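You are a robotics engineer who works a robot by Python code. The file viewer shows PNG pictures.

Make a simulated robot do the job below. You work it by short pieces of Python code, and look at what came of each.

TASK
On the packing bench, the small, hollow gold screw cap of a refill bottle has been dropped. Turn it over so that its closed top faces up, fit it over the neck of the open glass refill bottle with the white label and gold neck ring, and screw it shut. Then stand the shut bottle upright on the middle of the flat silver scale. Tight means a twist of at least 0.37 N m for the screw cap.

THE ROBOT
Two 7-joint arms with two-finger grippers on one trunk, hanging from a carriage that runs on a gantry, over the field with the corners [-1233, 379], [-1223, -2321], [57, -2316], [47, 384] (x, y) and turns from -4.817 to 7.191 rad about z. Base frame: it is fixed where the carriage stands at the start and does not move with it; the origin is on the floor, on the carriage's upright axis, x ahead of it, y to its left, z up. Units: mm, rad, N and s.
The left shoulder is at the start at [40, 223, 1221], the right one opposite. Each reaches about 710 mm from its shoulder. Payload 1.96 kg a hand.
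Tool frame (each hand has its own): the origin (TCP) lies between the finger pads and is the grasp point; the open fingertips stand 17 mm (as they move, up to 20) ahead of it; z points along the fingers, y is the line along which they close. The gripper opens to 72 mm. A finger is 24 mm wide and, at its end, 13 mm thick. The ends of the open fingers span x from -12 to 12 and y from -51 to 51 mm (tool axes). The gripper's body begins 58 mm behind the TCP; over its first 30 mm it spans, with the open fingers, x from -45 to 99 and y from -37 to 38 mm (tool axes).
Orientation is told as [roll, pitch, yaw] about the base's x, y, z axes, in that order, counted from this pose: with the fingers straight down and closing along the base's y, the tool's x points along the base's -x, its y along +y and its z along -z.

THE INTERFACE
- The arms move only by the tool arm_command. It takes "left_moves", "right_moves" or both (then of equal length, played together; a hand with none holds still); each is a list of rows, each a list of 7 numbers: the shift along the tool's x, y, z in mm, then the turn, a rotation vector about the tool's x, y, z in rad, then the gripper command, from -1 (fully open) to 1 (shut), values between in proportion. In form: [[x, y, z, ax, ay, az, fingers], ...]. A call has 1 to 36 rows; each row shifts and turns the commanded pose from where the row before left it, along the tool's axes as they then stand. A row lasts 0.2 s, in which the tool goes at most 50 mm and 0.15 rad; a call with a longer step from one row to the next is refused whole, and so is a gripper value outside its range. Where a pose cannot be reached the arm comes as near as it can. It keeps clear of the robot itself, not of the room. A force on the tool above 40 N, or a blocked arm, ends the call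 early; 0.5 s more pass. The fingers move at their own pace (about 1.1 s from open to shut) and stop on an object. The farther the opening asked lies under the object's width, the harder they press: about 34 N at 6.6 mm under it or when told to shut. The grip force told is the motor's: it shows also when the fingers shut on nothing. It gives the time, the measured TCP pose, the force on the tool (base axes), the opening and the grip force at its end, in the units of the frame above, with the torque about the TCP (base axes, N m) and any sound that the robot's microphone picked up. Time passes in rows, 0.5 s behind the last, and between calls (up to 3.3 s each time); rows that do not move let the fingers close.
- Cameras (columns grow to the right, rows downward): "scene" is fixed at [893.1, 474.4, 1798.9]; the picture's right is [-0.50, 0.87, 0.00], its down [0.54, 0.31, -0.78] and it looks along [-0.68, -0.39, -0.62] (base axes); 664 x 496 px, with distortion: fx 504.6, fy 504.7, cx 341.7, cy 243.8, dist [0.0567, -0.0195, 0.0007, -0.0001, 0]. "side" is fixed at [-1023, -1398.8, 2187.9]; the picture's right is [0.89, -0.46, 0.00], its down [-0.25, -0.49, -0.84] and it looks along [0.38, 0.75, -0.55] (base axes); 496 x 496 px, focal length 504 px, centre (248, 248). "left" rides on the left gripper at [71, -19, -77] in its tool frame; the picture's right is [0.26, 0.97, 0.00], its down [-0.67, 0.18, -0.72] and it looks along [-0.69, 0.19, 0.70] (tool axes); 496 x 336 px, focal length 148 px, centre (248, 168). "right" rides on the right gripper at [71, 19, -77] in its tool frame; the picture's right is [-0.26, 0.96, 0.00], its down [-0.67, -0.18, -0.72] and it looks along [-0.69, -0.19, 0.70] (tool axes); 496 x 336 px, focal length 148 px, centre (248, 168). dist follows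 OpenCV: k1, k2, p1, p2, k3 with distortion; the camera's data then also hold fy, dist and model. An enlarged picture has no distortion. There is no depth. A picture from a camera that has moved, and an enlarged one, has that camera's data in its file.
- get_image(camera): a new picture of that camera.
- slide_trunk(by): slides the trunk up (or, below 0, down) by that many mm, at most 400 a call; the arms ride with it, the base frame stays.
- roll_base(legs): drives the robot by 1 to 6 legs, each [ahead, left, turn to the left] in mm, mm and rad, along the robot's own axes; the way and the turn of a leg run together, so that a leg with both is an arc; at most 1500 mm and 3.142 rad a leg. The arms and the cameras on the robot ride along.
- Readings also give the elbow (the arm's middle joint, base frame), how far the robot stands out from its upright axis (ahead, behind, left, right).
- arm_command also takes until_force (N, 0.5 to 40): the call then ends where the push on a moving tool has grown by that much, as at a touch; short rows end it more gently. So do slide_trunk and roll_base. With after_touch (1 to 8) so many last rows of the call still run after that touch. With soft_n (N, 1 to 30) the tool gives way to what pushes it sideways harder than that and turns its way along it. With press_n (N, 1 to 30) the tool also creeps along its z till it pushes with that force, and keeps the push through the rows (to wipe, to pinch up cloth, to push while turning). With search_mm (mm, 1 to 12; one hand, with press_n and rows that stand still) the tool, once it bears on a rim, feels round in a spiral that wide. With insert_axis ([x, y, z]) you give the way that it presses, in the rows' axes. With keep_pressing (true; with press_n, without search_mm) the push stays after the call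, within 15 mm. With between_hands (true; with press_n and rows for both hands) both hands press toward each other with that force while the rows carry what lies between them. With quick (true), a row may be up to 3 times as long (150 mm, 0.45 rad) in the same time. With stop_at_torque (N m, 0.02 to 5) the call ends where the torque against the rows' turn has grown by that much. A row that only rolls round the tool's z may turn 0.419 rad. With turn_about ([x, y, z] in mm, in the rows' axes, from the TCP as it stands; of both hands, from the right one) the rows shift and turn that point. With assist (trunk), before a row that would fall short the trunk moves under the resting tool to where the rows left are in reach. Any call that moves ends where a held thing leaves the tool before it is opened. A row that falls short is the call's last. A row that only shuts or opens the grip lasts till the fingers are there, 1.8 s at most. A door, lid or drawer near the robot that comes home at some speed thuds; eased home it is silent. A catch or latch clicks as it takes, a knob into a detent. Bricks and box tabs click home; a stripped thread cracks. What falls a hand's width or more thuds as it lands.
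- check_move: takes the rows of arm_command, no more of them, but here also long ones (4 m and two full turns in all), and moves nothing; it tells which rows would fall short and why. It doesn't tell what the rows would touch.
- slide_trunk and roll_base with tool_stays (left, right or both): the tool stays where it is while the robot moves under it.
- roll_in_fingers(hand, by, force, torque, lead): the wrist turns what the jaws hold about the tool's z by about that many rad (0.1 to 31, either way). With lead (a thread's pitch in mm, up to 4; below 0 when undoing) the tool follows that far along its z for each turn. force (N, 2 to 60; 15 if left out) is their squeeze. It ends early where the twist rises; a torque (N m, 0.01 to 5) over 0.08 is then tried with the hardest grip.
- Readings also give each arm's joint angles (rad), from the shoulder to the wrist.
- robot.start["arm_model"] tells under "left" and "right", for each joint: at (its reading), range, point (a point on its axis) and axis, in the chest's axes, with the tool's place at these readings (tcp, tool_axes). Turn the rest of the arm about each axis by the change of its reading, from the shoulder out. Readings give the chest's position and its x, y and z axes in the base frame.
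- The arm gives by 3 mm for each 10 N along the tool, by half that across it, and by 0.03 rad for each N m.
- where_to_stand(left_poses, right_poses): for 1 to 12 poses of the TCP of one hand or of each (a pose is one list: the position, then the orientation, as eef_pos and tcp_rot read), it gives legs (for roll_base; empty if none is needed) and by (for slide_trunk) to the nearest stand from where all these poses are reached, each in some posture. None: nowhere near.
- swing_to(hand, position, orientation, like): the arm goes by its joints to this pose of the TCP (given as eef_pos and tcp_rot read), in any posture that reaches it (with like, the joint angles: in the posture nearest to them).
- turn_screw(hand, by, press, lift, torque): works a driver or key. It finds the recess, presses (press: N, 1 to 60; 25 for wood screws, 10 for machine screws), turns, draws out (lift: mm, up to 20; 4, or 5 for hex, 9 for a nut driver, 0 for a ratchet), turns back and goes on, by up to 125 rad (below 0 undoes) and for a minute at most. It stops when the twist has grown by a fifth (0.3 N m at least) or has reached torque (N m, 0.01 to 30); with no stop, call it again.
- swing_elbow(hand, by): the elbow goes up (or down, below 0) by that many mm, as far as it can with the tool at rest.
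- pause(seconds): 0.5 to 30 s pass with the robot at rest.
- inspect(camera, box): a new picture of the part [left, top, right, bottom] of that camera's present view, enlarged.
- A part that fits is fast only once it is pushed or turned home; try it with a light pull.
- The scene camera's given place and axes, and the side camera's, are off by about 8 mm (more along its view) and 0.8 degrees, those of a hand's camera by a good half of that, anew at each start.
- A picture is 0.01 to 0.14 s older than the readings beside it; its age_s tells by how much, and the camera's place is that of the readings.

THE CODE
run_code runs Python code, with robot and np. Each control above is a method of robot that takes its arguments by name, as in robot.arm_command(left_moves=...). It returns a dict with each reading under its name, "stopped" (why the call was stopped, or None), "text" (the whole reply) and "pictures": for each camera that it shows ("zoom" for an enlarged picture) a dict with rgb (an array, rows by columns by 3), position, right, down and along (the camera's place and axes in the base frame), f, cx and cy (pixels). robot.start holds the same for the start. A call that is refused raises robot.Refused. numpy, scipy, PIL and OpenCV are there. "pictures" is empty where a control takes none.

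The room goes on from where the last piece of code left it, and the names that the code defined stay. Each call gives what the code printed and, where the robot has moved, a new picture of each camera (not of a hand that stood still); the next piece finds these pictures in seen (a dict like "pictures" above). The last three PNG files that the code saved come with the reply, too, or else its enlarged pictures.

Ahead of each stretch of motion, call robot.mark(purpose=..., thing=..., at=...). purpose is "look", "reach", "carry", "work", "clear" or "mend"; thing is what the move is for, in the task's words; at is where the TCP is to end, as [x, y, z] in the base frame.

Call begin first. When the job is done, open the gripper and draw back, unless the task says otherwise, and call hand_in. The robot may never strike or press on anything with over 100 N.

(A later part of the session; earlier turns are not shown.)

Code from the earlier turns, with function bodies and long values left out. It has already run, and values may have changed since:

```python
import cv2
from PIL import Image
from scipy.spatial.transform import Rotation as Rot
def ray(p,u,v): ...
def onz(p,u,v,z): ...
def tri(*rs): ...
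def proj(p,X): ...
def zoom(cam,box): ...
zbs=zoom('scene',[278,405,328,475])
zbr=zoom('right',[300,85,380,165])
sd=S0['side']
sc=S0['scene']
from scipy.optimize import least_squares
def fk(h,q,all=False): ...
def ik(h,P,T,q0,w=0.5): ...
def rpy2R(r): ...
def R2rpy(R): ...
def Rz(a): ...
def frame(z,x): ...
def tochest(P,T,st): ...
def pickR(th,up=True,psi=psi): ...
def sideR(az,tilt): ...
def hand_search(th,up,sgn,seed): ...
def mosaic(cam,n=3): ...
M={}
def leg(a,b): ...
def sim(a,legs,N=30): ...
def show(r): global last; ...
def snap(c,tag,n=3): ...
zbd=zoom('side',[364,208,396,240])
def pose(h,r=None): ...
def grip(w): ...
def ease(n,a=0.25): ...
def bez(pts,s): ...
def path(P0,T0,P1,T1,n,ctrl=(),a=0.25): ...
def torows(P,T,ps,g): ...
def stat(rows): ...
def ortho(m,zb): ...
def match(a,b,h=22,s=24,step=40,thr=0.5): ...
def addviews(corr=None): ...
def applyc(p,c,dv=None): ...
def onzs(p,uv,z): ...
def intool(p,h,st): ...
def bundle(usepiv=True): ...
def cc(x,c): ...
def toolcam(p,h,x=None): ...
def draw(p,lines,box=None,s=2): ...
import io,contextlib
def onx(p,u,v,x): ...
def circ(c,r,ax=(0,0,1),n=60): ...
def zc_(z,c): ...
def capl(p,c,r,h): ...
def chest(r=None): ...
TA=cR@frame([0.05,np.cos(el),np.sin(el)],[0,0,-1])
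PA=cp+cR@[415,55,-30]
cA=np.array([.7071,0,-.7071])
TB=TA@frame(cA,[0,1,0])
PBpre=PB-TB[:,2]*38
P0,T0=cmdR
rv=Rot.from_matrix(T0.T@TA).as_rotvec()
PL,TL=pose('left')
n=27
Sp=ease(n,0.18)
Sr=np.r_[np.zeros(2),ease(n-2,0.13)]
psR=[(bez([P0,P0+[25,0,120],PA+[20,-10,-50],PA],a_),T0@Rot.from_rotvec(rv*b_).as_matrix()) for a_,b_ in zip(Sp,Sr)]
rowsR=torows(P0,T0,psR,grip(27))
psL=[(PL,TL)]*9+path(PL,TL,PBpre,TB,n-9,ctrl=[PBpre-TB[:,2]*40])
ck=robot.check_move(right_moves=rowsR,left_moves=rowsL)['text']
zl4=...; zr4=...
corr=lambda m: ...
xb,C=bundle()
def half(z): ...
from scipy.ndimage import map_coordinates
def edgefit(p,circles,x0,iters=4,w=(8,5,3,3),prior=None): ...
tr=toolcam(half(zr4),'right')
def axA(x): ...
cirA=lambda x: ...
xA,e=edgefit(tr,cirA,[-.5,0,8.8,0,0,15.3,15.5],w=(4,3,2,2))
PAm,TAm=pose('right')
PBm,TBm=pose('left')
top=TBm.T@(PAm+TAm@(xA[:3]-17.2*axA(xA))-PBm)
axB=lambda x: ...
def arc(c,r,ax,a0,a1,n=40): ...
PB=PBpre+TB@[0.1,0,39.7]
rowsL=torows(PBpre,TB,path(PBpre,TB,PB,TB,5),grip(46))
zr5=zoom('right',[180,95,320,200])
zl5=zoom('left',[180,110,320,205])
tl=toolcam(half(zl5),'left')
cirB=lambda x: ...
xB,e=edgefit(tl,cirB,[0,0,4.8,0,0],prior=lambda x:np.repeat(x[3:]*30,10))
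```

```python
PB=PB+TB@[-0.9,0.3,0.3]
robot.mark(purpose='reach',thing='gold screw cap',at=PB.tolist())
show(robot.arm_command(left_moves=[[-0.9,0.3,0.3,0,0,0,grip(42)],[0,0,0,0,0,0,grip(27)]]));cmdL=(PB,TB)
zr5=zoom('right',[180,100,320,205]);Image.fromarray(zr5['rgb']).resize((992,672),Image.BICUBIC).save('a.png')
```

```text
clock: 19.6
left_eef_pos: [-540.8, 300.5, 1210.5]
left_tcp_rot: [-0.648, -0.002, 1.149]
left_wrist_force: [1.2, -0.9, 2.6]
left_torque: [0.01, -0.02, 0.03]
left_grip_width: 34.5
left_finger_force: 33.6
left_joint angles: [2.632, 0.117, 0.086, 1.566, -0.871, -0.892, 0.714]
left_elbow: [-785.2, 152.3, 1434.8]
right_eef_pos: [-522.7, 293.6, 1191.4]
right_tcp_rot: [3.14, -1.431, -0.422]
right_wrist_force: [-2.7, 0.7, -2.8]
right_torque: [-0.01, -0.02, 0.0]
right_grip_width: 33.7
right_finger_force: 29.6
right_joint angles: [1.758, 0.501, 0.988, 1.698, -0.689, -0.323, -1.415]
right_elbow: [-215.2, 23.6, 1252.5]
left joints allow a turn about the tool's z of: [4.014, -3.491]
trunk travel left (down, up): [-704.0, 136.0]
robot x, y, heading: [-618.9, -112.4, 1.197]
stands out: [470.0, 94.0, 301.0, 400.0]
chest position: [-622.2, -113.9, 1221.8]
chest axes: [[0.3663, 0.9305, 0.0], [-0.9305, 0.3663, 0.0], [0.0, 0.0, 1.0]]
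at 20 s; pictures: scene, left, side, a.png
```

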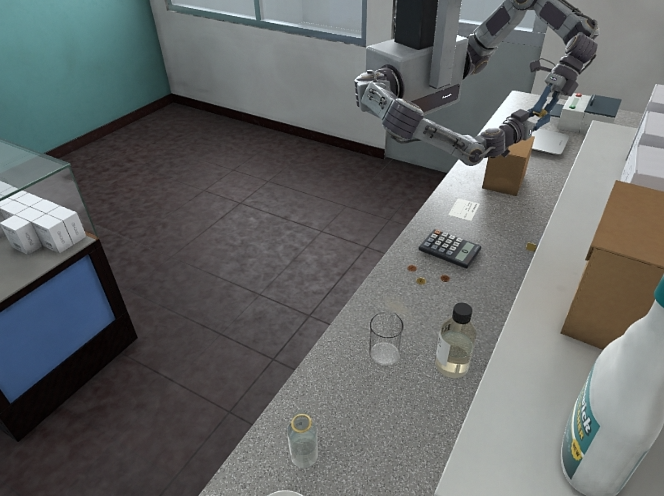

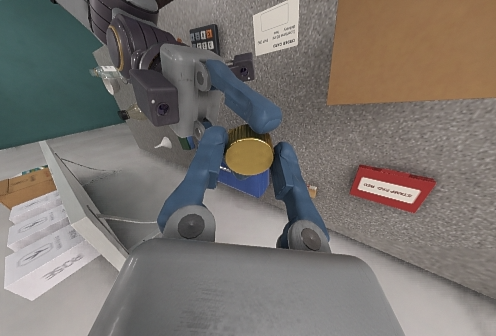

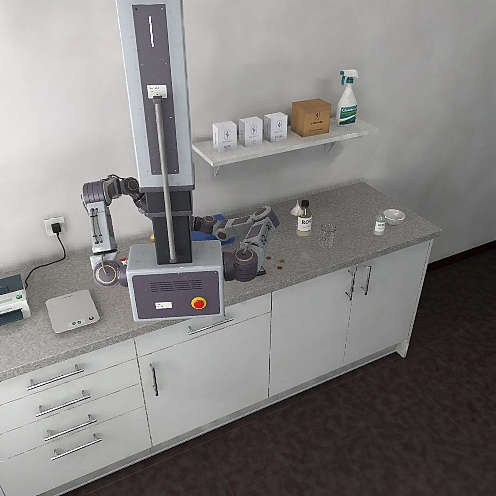

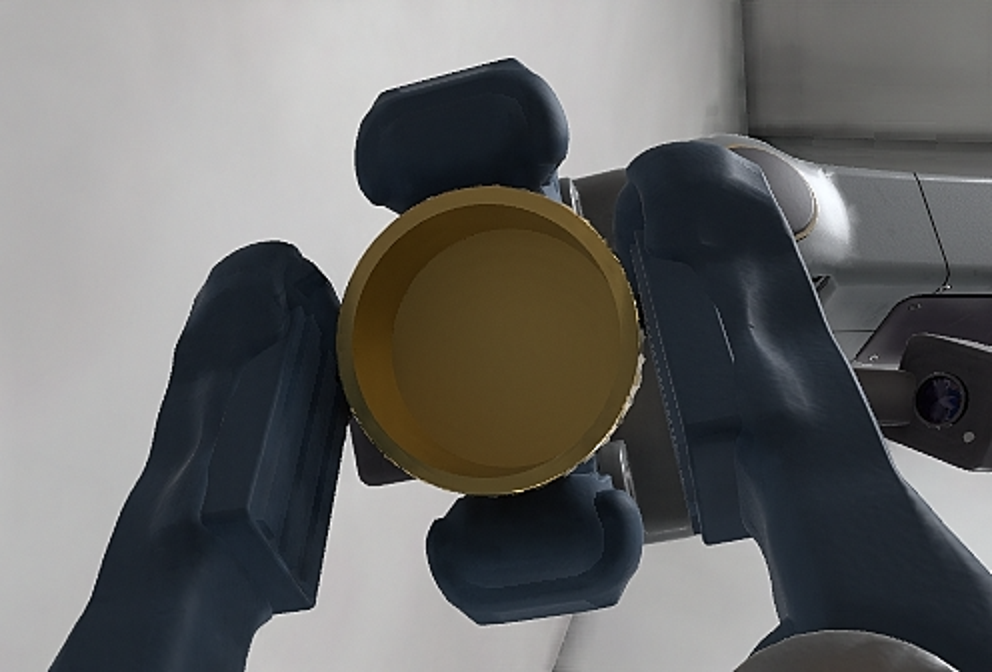

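```python
PA2=PA+TA@[22,0,-50]
rowsR=[[0,0,0,0,0,0,grip(46)]]+torows(PA,TA,path(PA,TA,PA2,TA,5),-1)
robot.mark(purpose='clear',thing='gold screw cap',at=PA2.tolist())
show(robot.arm_command(right_moves=rowsR));cmdR=(PA2,TA)
zr6=zoom('right',[200,100,320,200]);zl6=zoom('left',[180,110,320,205])
tl=toolcam(half(zl6),'left')
cirB=lambda x:[arc(x[:3]+.4*axB(x),17.1,axB(x),120,235,40),arc(x[:3]+17.2*axB(x),17.3,axB(x),-65,35,40)]
xB,e=edgefit(tl,cirB,[0,0,4.,0,0],prior=lambda x:np.repeat(x[3:]*30,10));print('B',xB,e)
Image.fromarray(np.vstack([draw(zr6,[]),draw(zl6,[(proj(tl,c),(255,0,0)) for c in cirB(xB)])])).save('b.png')
ring,e=tri(ray(zc_(zbs,'scene'),321,130),ray(zc_(zbr,'right'),257,162),ray(zc_(zbd,'side'),266,102.5));print(ring,e)
def botl(p,c): return [(proj(p,circ([c[0],c[1],z],r)),col) for z,r,col in[(910,25.5,(0,255,0)),(c[2]-21,25.5,(0,255,0)),(c[2],17.3,(255,0,0)),(c[2]+17,14.5,(0,0,255))]]
Image.fromarray(np.hstack([draw(zbd,botl(zc_(zbd,'side'),ring),[100,0,400,496]),draw(zbs,botl(zc_(zbs,'scene'),ring),[180,0,480,496])])).save('a.png')
```

```text
clock: 21.8
left_eef_pos: [-539.8, 301.0, 1208.8]
left_tcp_rot: [-0.644, -0.001, 1.149]
left_wrist_force: [0.8, 0.2, -0.3]
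left_torque: [0.02, 0.02, -0.01]
left_grip_width: 34.5
left_finger_force: 33.4
left_joint angles: [2.632, 0.115, 0.084, 1.566, -0.871, -0.89, 0.714]
left_elbow: [-783.4, 157.5, 1434.5]
right_eef_pos: [-480.0, 275.7, 1163.2]
right_tcp_rot: [3.141, -1.431, -0.427]
right_wrist_force: [0.3, 0.0, 0.2]
right_torque: [-0.01, 0.01, -0.02]
right_grip_width: 71.8
right_finger_force: 0.2
right_joint angles: [1.724, 0.621, 0.908, 1.735, -0.754, -0.426, -1.468]
right_elbow: [-190.1, 2.3, 1237.8]
right joints allow a turn about the tool's z of: [5.061, -1.745]
trunk travel left (down, up): [-704.0, 136.0]
robot x, y, heading: [-618.9, -112.4, 1.197]
stands out: [470.0, 94.0, 301.0, 431.0]
chest position: [-622.2, -113.9, 1221.8]
chest axes: [[0.3663, 0.9305, 0.0], [-0.9305, 0.3663, 0.0], [0.0, 0.0, 1.0]]
B [ 0.697  0.465  3.913 -0.002 -0.001] 0.00894692350844577
[ 502.138  176.202 1013.732] [0.14493682363341104, 0.7197285185248945, 0.6104715612824593]
at 22 s; pictures: scene, right, side, b.png, a.png
```

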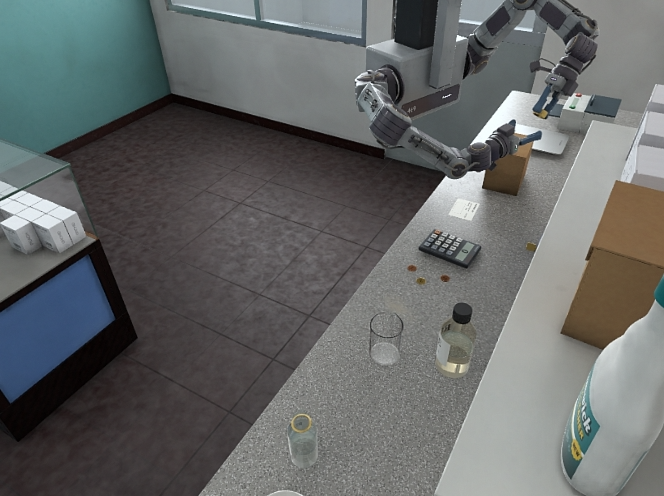

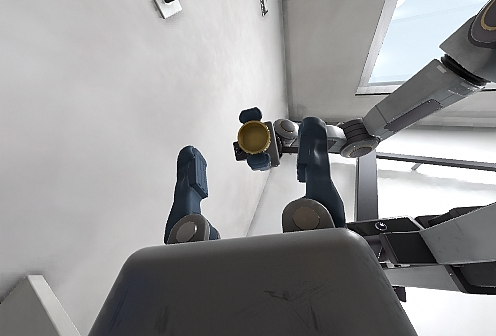

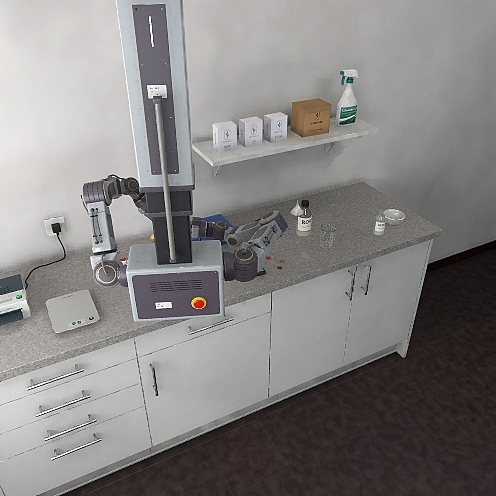

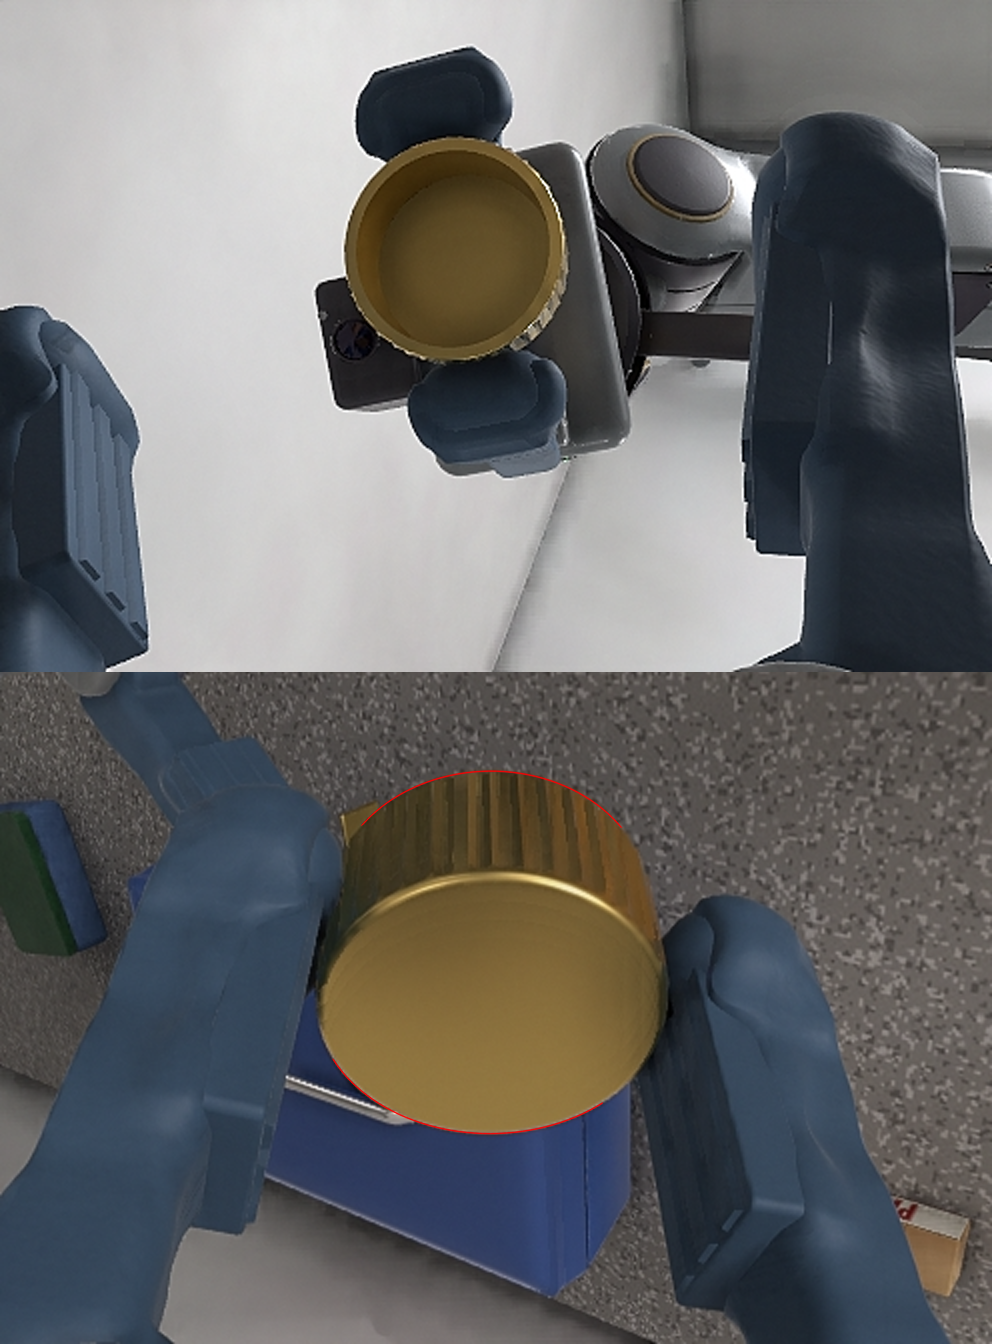

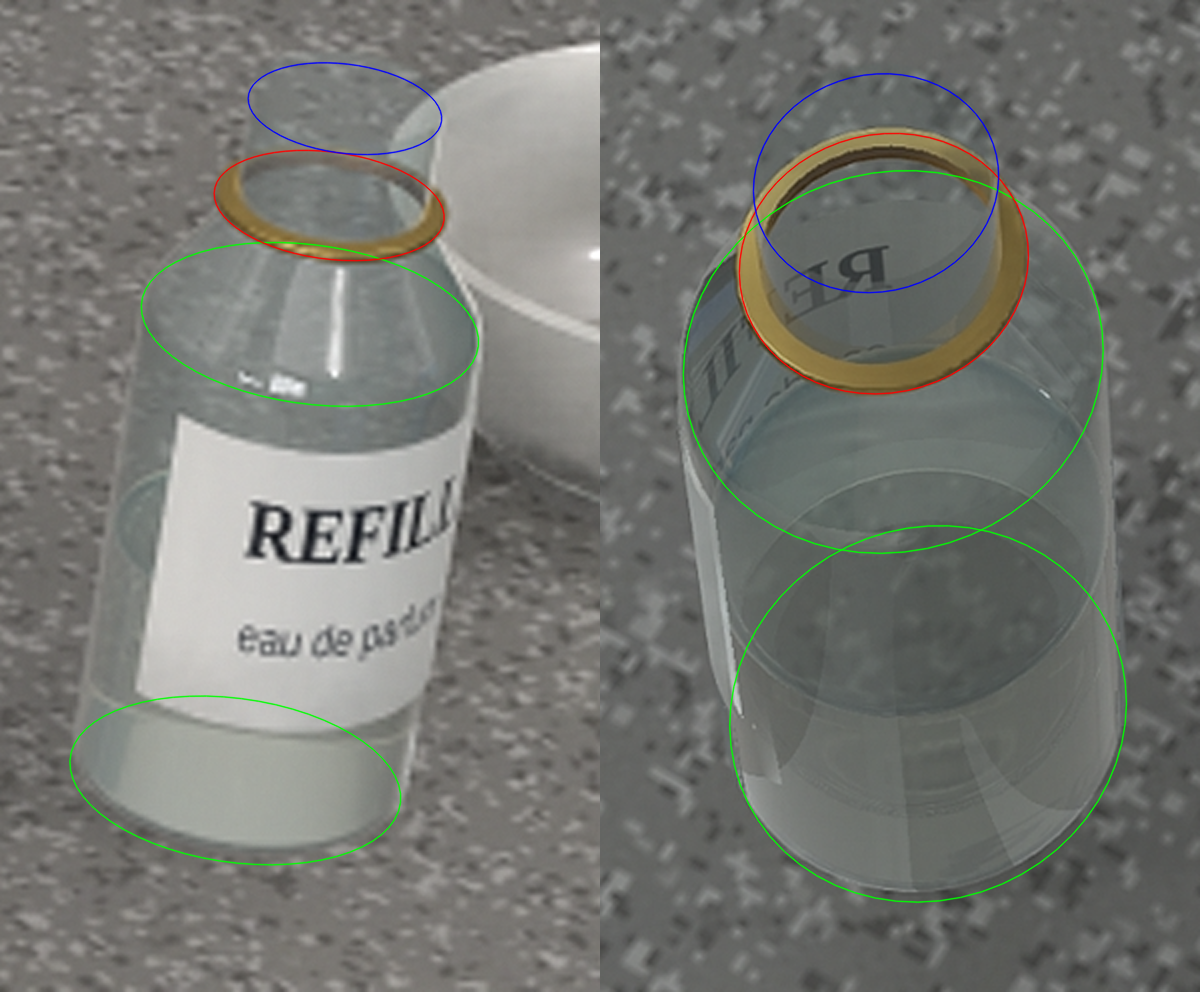

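```python
def armpts(r=None):
    r=r or last;out=[]
    for h in('left','right'):
        P,T,pts=fk(h,r[h+'_joint angles'],True);out+=[(p,55) for p in pts]+[(P,50),(P+T@[85,0,-80],30)]
    return out
def clear(a,legs,pts):
    best=(1e9,)
    for s in sim(a,legs):
        for p,r in pts:
            w=Rz(s[2])[:2,:2]@p[:2]+s[:2]
            d=np.hypot(max(0,-250-w[0]),max(0,431-w[1]))-r
            if d<best[0]:best=(round(d),s,p)
    return best
a=last['robot x, y, heading'];end=(40,45,0.0)
print(clear(a,[leg(a,end)],armpts()),leg(a,end))
for mid in [(-330,-70,0.5),(-300,-45,0.55),(-350,-50,0.45)]:
    legs=[leg(a,mid),leg(mid,end)];print(clear(a,legs,armpts()),np.array(legs))
print('rose bottle top',tri(ray(applyc(sc,cc(xb,'scene')),463,309),ray(applyc(sd,cc(xb,'side')),305,201)))
print([ (Rz(s[2])[:2,:2]@armpts()[-1][0][:2]+s[:2]).round() for s in sim(a,legs)[::6]],armpts()[-1])
```

```text
(-55, array([-426.832,   28.668,    0.798]), array([419.697, 147.35 ,  82.563])) [672.4855453039557, -256.21000336038463, -1.197]
(13, array([-408.867,  -61.3  ,    0.686]), array([382.797, 236.525, 140.237])) [[ 227.382 -192.603   -0.697]
 [ 391.009   20.094   -0.5  ]]
(-11, array([-388.302,  -42.442,    0.723]), array([382.797, 236.525, 140.237])) [[ 260.977 -204.734   -0.647]
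 [ 356.136   -5.78    -0.55 ]]
(4, array([-425.143,  -46.548,    0.649]), array([382.797, 236.525, 140.237])) [[ 233.933 -158.495   -0.747]
 [ 404.771    5.641   -0.45 ]]
rose bottle top (array([ 175.579,  343.342, 1086.959]), [1.1603767720786426, 1.1603767720786287])
[array([-417.,  248.]), array([-316.,  242.]), array([-218.,  222.]), array([-124.,  187.]), array([-36., 138.]), array([44., 77.]), array([127.,  74.]), array([210.,  64.]), array([292.,  46.]), array([372.,  21.]), array([450., -12.])] (array([ 409.632,  -56.706, -153.642]), 30)
at 22 s; pictures: none, as the robot has not moved
```

```python
mid=(-400,-85,0.33);legs=[leg(a,mid),leg(mid,end)];c_=clear(a,legs,armpts());print(c_,np.array(legs))
if c_[0]>60:
    robot.mark(purpose='carry',thing='gold screw cap',at=[502,176,1075])
    show(robot.roll_base(legs=legs))
```

```text
(44, array([-467.017,  -72.877,    0.59 ]), array([382.797, 236.525, 140.237])) [[ 182.754 -135.778   -0.867]
 [ 457.45    56.218   -0.33 ]]
at 22 s; pictures: none, as the robot has not moved
```

```python
mid=(-430,-100,0.3);legs=[leg(a,mid),leg(mid,end)];c_=clear(a,legs,armpts());print(c_,np.array(legs))
if c_[0]>55:
    robot.mark(purpose='carry',thing='gold screw cap',at=[502,176,1075])
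    show(robot.roll_base(legs=legs))
```

```text
(64, array([-486.762,  -85.601,    0.569]), array([382.797, 236.525, 140.237])) [[ 151.889 -123.57    -0.897]
 [ 488.22    73.411   -0.3  ]]
clock: 27.1
left_eef_pos: [456.3, 126.0, 1209.6]
left_tcp_rot: [-0.644, -0.002, -0.04]
left_wrist_force: [-0.1, -1.2, -0.7]
left_torque: [-0.03, 0.0, -0.02]
left_grip_width: 34.5
left_finger_force: 32.8
left_joint angles: [2.63, 0.117, 0.086, 1.562, -0.871, -0.894, 0.716]
left_elbow: [228.1, 295.5, 1433.3]
right_eef_pos: [452.2, 59.2, 1161.7]
right_tcp_rot: [3.139, -1.432, -1.614]
right_wrist_force: [-0.1, 0.7, -0.1]
right_torque: [0.02, -0.02, 0.03]
right_grip_width: 71.8
right_finger_force: 0.0
right_joint angles: [1.724, 0.621, 0.908, 1.737, -0.754, -0.426, -1.468]
right_elbow: [306.9, -308.4, 1238.6]
trunk travel left (down, up): [-704.0, 136.0]
robot x, y, heading: [36.9, 47.5, -0.0]
stands out: [471.0, 94.0, 301.0, 431.0]
chest position: [39.8, 46.4, 1221.7]
chest axes: [[1.0, 0.0053, -0.0001], [-0.0053, 1.0, 0.0], [0.0001, 0.0, 1.0]]
at 27 s; pictures: scene, right, left, side
```

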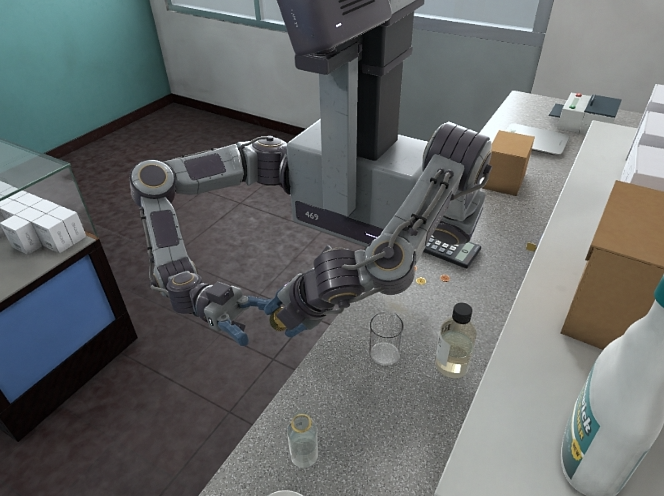

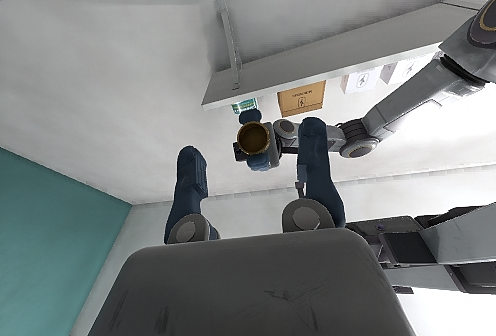

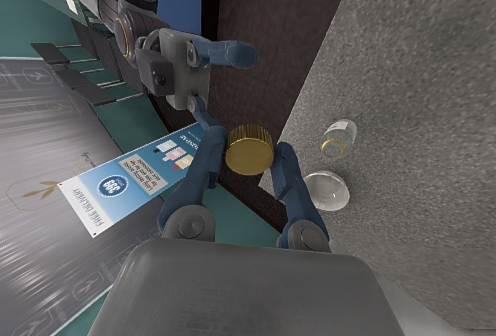

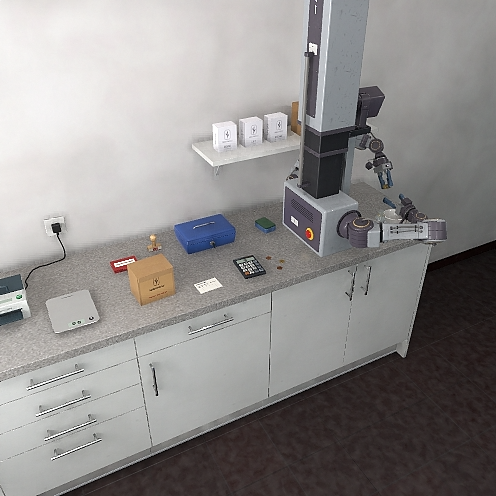

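```python
snap('left','7')
bot=np.array([502.1,176.2]);TS=sideR(np.radians(70),np.radians(6));PS=np.array([*bot,964.])
YAW0=2.45;TC=rpy2R([0,0,YAW0]);PC=np.array([*bot,1068.])
PR,TR=pose('right');PL,TL=pose('left')
n=29
rvR=Rot.from_matrix(TR.T@TS).as_rotvec();print(rvR,np.linalg.norm(rvR))
if rvR[2]<0: rvR=rvR*(1-2*np.pi/np.linalg.norm(rvR))
Sp=ease(n,0.22);Sr=np.r_[ease(25,0.1),np.ones(n-25)]
psR=[(bez([PR,PR+[0,-5,-110],PS-TS[:,2]*125,PS-TS[:,2]*70,PS],a_),TR@Rot.from_rotvec(rvR*b_).as_matrix()) for a_,b_ in zip(Sp,Sr)]
psL=[(PL,TL)]*3+path(PL,TL,PC,TC,n-3,ctrl=[PC+[0,0,110]],a=0.18)
rowsR=torows(PR,TR,psR,-1);rowsL=torows(PL,TL,psL,grip(27));print(stat(rowsR),stat(rowsL))
def cloud(h,w):
    s=1 if h=='right' else -1;out=[]
    for lo,hi in [((-12,w/2,-55),(12,max(w/2+15,36),19)),((-12,-max(w/2+15,36),-55),(12,-w/2,19)),((-45,-38,-130),(40,38,-58)),((60,s*19-16,-104),(99,s*19+16,-64)),((-45,-45,-215),(45,45,-130))]:
        out.append(np.stack(np.meshgrid(*[np.linspace(a,b,6) for a,b in zip(lo,hi)]),-1).reshape(-1,3))
    return np.vstack(out)
from scipy.spatial import cKDTree
cR_,cL_=cloud('right',72),cloud('left',35)
for (p,t),(pl,tl_) in list(zip(psR,psL))[::2]:
    A=p+cR_@t.T;B=pl+cL_@tl_.T
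    db=np.hypot(np.maximum(0,np.linalg.norm(A[:,:2]-bot,axis=1)-26),np.maximum(0,A[:,2]-1033)).min()
    print(p,pl,'hands',cKDTree(A).query(B)[0].min().round(),'bottle',db.round(),'low',A[A[:,1]>45,2].min().round())
print(robot.check_move(right_moves=rowsR,left_moves=rowsL)['text'])
print(robot.check_move(right_moves=rowsR+[[0]*6+[-1]]*7,left_moves=rowsL+[[0,0,30,0,0,0,grip(27)]]+[[0,0,0,0,0,0.92,grip(27)]]*6)['text'])
Image.fromarray(M['left7']['rgb']).save('l.png')
```

```text
[ 0.376 -0.474  3.077] 3.1360906033598708
(29, np.float64(16.1), np.float64(0.139)) (29, np.float64(9.2), np.float64(0.118))
[ 452.201   59.091 1159.269] [ 456.3  126.  1209.6] hands 46.0 bottle 137.0 low 1144.0
[ 452.251   58.602 1147.141] [ 456.3  126.  1209.6] hands 47.0 bottle 118.0 low 1121.0
[ 452.564   57.999 1124.166] [ 458.296  128.188 1208.169] hands 57.0 bottle 93.0 low 1087.0
[ 453.568   58.231 1093.18 ] [ 463.556  133.953 1203.842] hands 72.0 bottle 73.0 low 1047.0
[ 455.406   60.324 1063.76 ] [ 470.855  141.954 1196.225] hands 88.0 bottle 69.0 low 1012.0
[ 458.055   64.668 1038.585] [ 477.53   149.269 1187.078] hands 101.0 bottle 65.0 low 982.0
[ 461.532   71.515 1017.689] [ 483.403  155.707 1176.559] hands 105.0 bottle 59.0 low 962.0
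[ 465.834   81.018 1000.952] [ 488.475  161.267 1164.669] hands 108.0 bottle 51.0 low 945.0
[470.946  93.23  988.109] [ 492.747  165.948 1151.408] hands 110.0 bottle 42.0 low 937.0
[476.84  108.109 978.741] [ 496.217  169.752 1136.776] hands 108.0 bottle 30.0 low 919.0
[483.47  125.511 972.281] [ 498.887  172.678 1120.773] hands 81.0 bottle 19.0 low 919.0
[490.724 145.054 968.034] [ 500.755  174.726 1103.398] hands 53.0 bottle 11.0 low 924.0
[496.828 161.725 965.671] [ 501.804  175.876 1085.179] hands 33.0 bottle 10.0 low 927.0
[500.629 172.158 964.453] [ 502.08   176.178 1072.607] hands 21.0 bottle 10.0 low 926.0
[502.1 176.2 964. ] [ 502.1  176.2 1068. ] hands 17.0 bottle 10.0 low 925.0
every row is in reach
every row is in reach
at 27 s; pictures: scene, side, l.png
```

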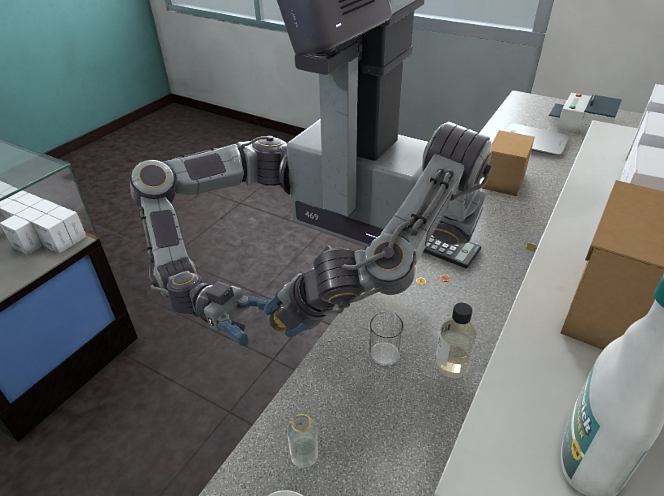

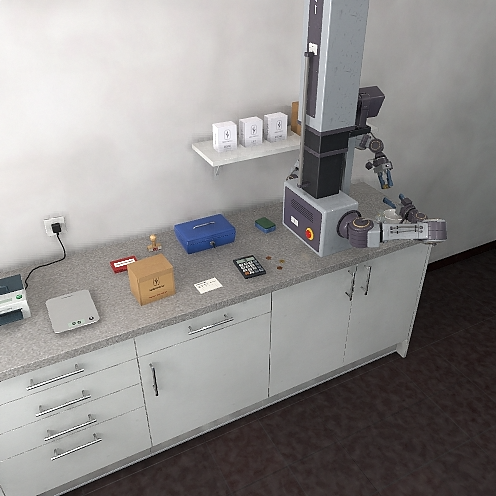

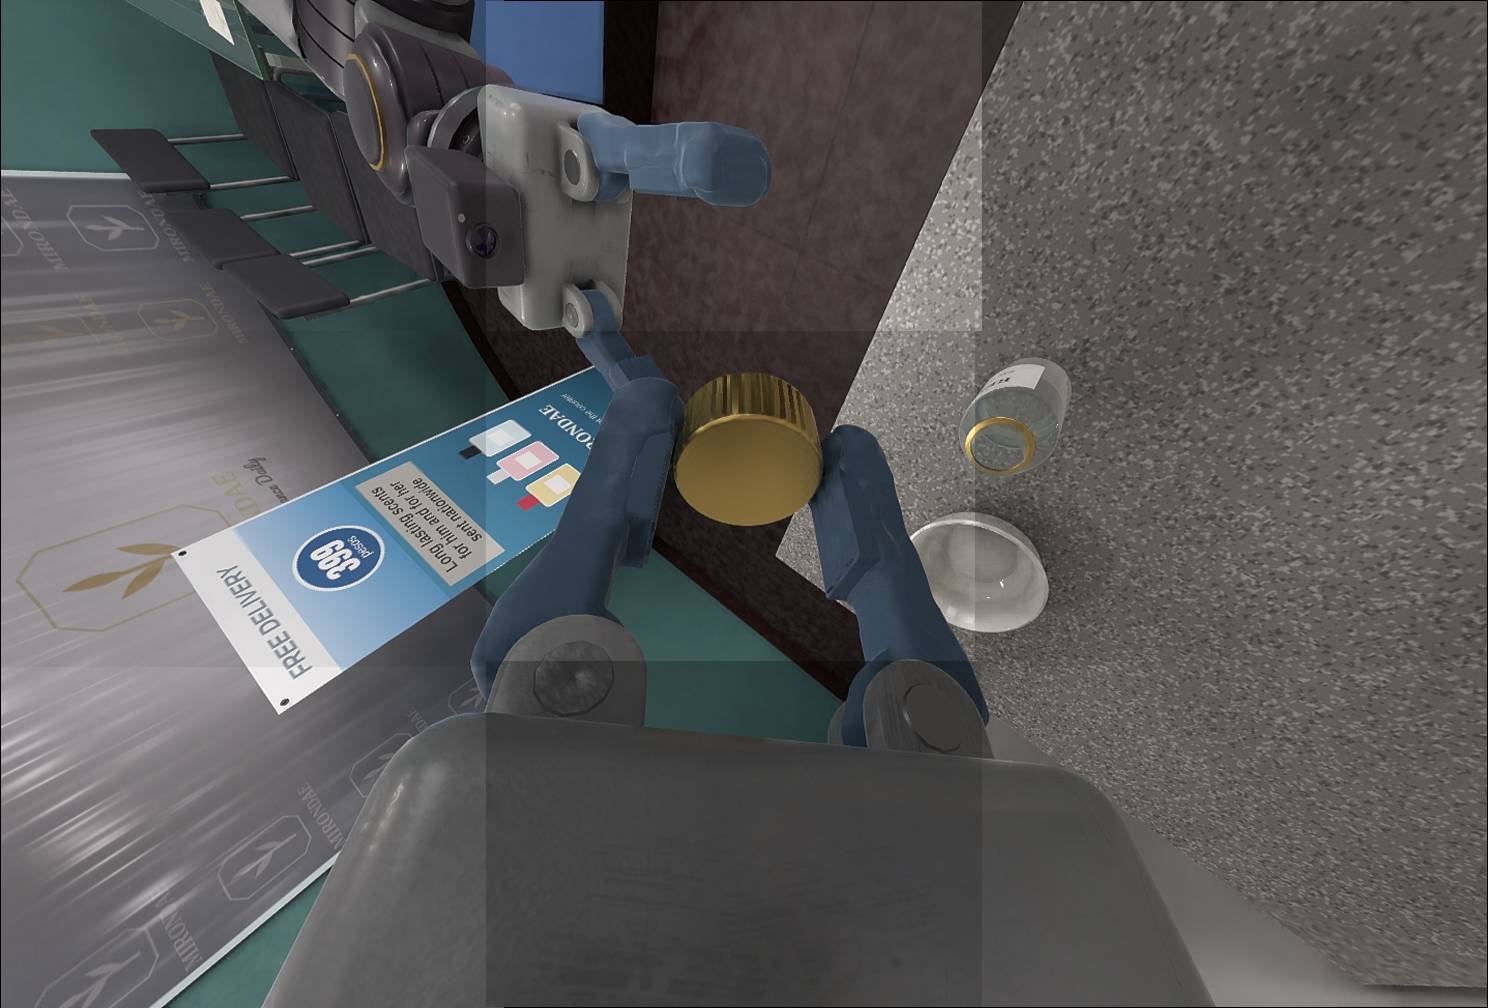

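```python
print(onz(corr(M['left7']),1000,445,1013.7))
psR=[(bez([PR,PR+[0,-5,-105],PS-TS[:,2]*125+[0,0,22],PS-TS[:,2]*70+[0,0,10],PS],a_),TR@Rot.from_rotvec(rvR*b_).as_matrix()) for a_,b_ in zip(Sp,Sr)]
rowsR=torows(PR,TR,psR,-1)
robot.mark(purpose='reach',thing='glass refill bottle',at=PS.tolist())
show(robot.arm_command(right_moves=rowsR,left_moves=rowsL));cmdR=(PS,TS);cmdL=(PC,TC)
print(PS,R2rpy(TS),PC,R2rpy(TC))
snap('left','8');snap('right','8')
Image.fromarray(M['left8']['rgb']).save('l.png');Image.fromarray(M['right8']['rgb']).save('r.png')
zs8=zoom('scene',[215,350,375,480]);Image.fromarray(zs8['rgb']).save('s.png')
```

```text
[ 500.994  176.721 1013.7  ]
clock: 33.2
left_eef_pos: [501.7, 176.7, 1069.2]
left_tcp_rot: [0.003, -0.004, 2.45]
left_wrist_force: [-0.2, -0.2, -0.4]
left_torque: [-0.01, -0.02, -0.02]
left_grip_width: 34.5
left_finger_force: 33.2
left_joint angles: [2.368, -0.103, 0.257, 1.457, 0.173, -0.906, 2.566]
left_elbow: [278.6, 237.1, 1388.7]
right_eef_pos: [502.3, 177.0, 964.7]
right_tcp_rot: [0.038, 1.462, -1.886]
right_wrist_force: [-0.7, -0.2, -0.4]
right_torque: [-0.03, -0.02, 0.03]
right_grip_width: 71.8
right_finger_force: 0.1
right_joint angles: [1.031, 0.194, 1.456, 1.183, -0.204, -0.213, 1.126]
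right_elbow: [302.7, -193.9, 1084.5]
left joints allow a turn about the tool's z of: [2.618, -1.222]
right joints allow a turn about the tool's z of: [2.793, -5.411]
trunk travel left (down, up): [-704.0, 136.0]
robot x, y, heading: [37.3, 47.6, -0.0]
stands out: [558.0, 94.0, 279.0, 312.0]
chest position: [40.3, 46.5, 1221.8]
chest axes: [[1.0, 0.0052, 0.0], [-0.0052, 1.0, 0.0], [0.0, 0.0, 1.0]]
[502.1 176.2 964. ] [-0.     1.466 -1.92 ] [ 502.1  176.2 1068. ] [0.   0.   2.45]
at 33 s; pictures: scene, right, left, side, l.png, r.png, s.png
```

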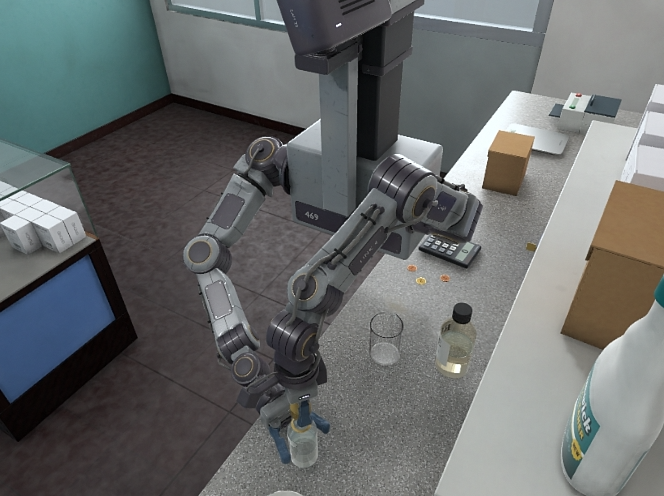

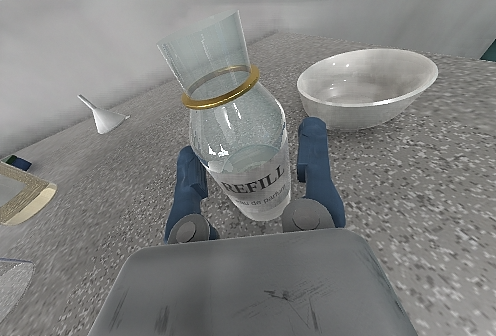

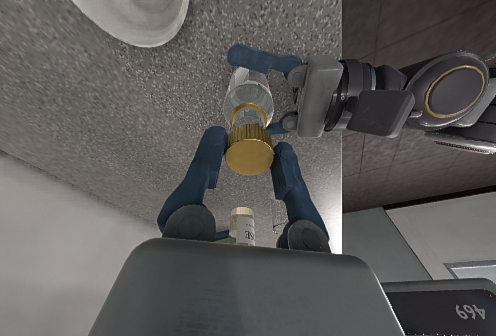

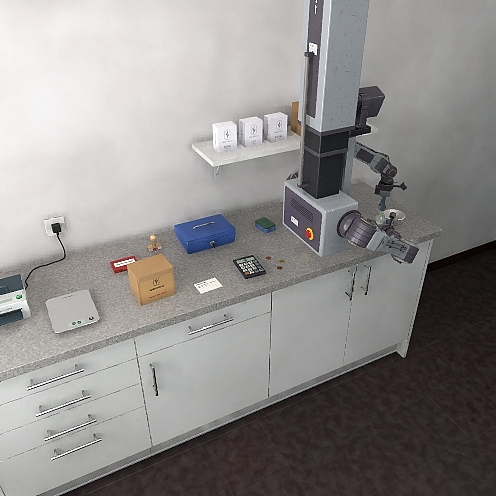

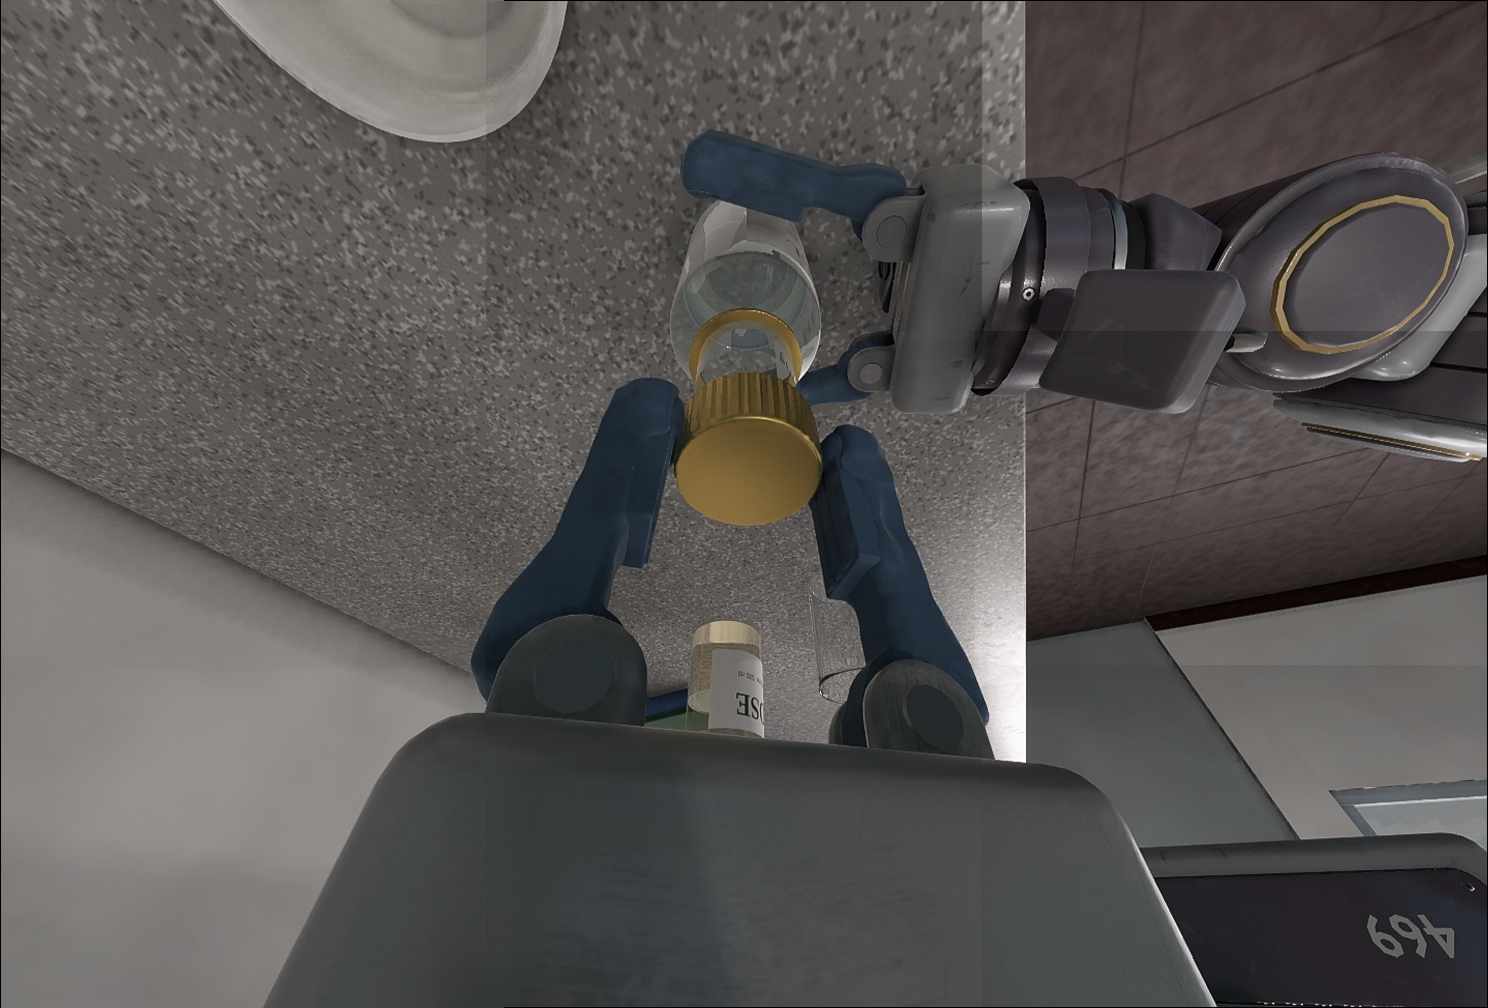

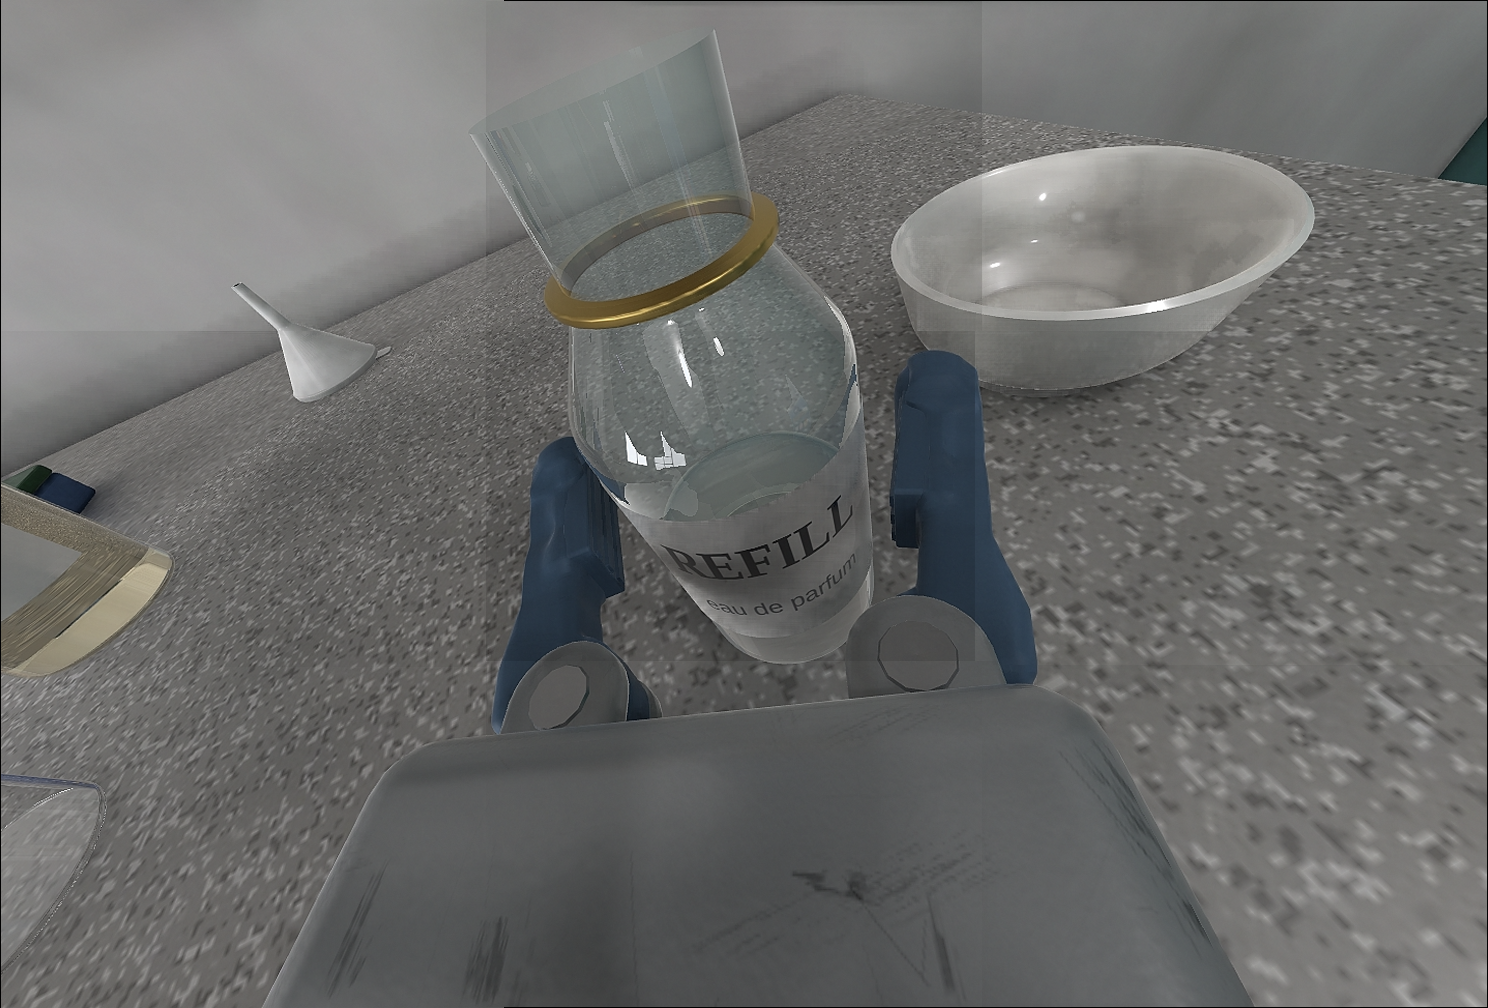

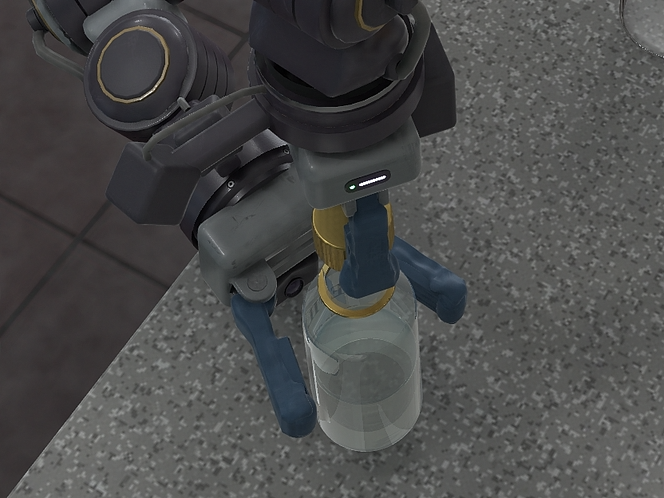

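```python
with contextlib.redirect_stdout(io.StringIO()): addviews(corr)
xb,C=bundle()
def sil(p,c,r,z0,z1,n=15):
    v=p['position'][:2]-c[:2];D=np.linalg.norm(v);a0=np.arctan2(v[1],v[0]);da=np.arccos(r/D)
    return [np.c_[np.full(n,c[0]+r*np.cos(a0+s*da)),np.full(n,c[1]+r*np.sin(a0+s*da)),np.linspace(z0,z1,n)] for s in(1,-1)]
def azto(p,c): v=p['position'][:2]-c[:2];return np.degrees(np.arctan2(v[1],v[0]))
p=C['right8'];UP=(0,0,1)
cirR=lambda x:sil(p,x,x[2],935,985,25)+sil(p,x,x[3],1018,1030)+[arc([x[0],x[1],910.5],x[2]-1,UP,azto(p,x)-60,azto(p,x)+30,20)]
xr,e=edgefit(p,cirR,[*bot,26,14.3],w=(10,6,3,3),prior=lambda x:[(x[2]-26)*10]*5);print(xr,e)
Pm,Tm=pose('right');print('in right tool',Tm.T@(np.r_[xr[:2],Pm[2]]-Pm))
def bot_lines(p,c): return [(proj(p,circ([c[0],c[1],z],r)),col) for z,r,col in[(910.5,25,(0,255,0)),(1014.5,17.3,(255,0,0)),(1033,14.3,(0,0,255))]]
i1=draw(p,[(proj(p,c),(255,255,0)) for c in cirR(xr)]+bot_lines(p,xr),[440,0,920,680],2)
i2=draw(C['left8'],bot_lines(C['left8'],xr),[630,190,870,530],4)
Image.fromarray(np.hstack([i1,i2])).save('a.png')
print(robot.check_move(left_moves=[[0,0,28,0,0,0,grip(27)]]+[[0,0,0.1,0,0,0.2,grip(27)]]*27)['text'])
```

```text
cost 551.1564793140133 6751 zb,piv [910.177  11.078  24.169 -51.073] [0.423 0.814 0.331 0.474]
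left [-0.988  0.504  6.16   0.004  0.002 -0.005] [0.245 0.31  0.4   0.001 0.001 0.001]
right [ 0.601  2.383  4.947  0.002 -0.002  0.   ] [0.252 0.276 0.44  0.001 0.001 0.001]
scene [ 9.705 -5.366 -8.173 -0.006 -0.003  0.005] [0.461 0.404 0.535 0.    0.    0.   ]
side [  3.483  -5.104 -10.535   0.      0.      0.002] [0.772 0.4   0.852 0.    0.    0.   ]
  left0 [-1.052  0.163 -0.329  0.001 -0.     0.   ]
  right0 [ 0.497 -0.259  0.235  0.     0.     0.001]
  left1 [ 0.528 -0.789 -0.385  0.001  0.    -0.   ]
  right1 [ 0.901  0.908  0.108  0.001 -0.002  0.   ]
  right2 [-0.764  0.084  0.141 -0.    -0.    -0.   ]
  right3 [-0.439  0.035  0.228  0.     0.    -0.001]
  left4 [ 0.234  0.376 -0.561 -0.001  0.001  0.   ]
  left7 [ 0.091 -0.063  0.223 -0.    -0.    -0.001]
  left8 [-0.401 -0.088  0.935  0.001 -0.001  0.001]
  right8 [ 0.416 -0.389 -0.731  0.001 -0.     0.001]
code30:4: RuntimeWarning: invalid value encountered in arccos
  v=p['position'][:2]-c[:2];D=np.linalg.norm(v);a0=np.arctan2(v[1],v[0]);da=np.arccos(r/D)
[503.072 177.221  26.78   14.673] 0.0072702591693880325
in right tool [0.049 0.648 0.472]
every row is in reach
at 33 s; pictures: scene, side, a.png
```

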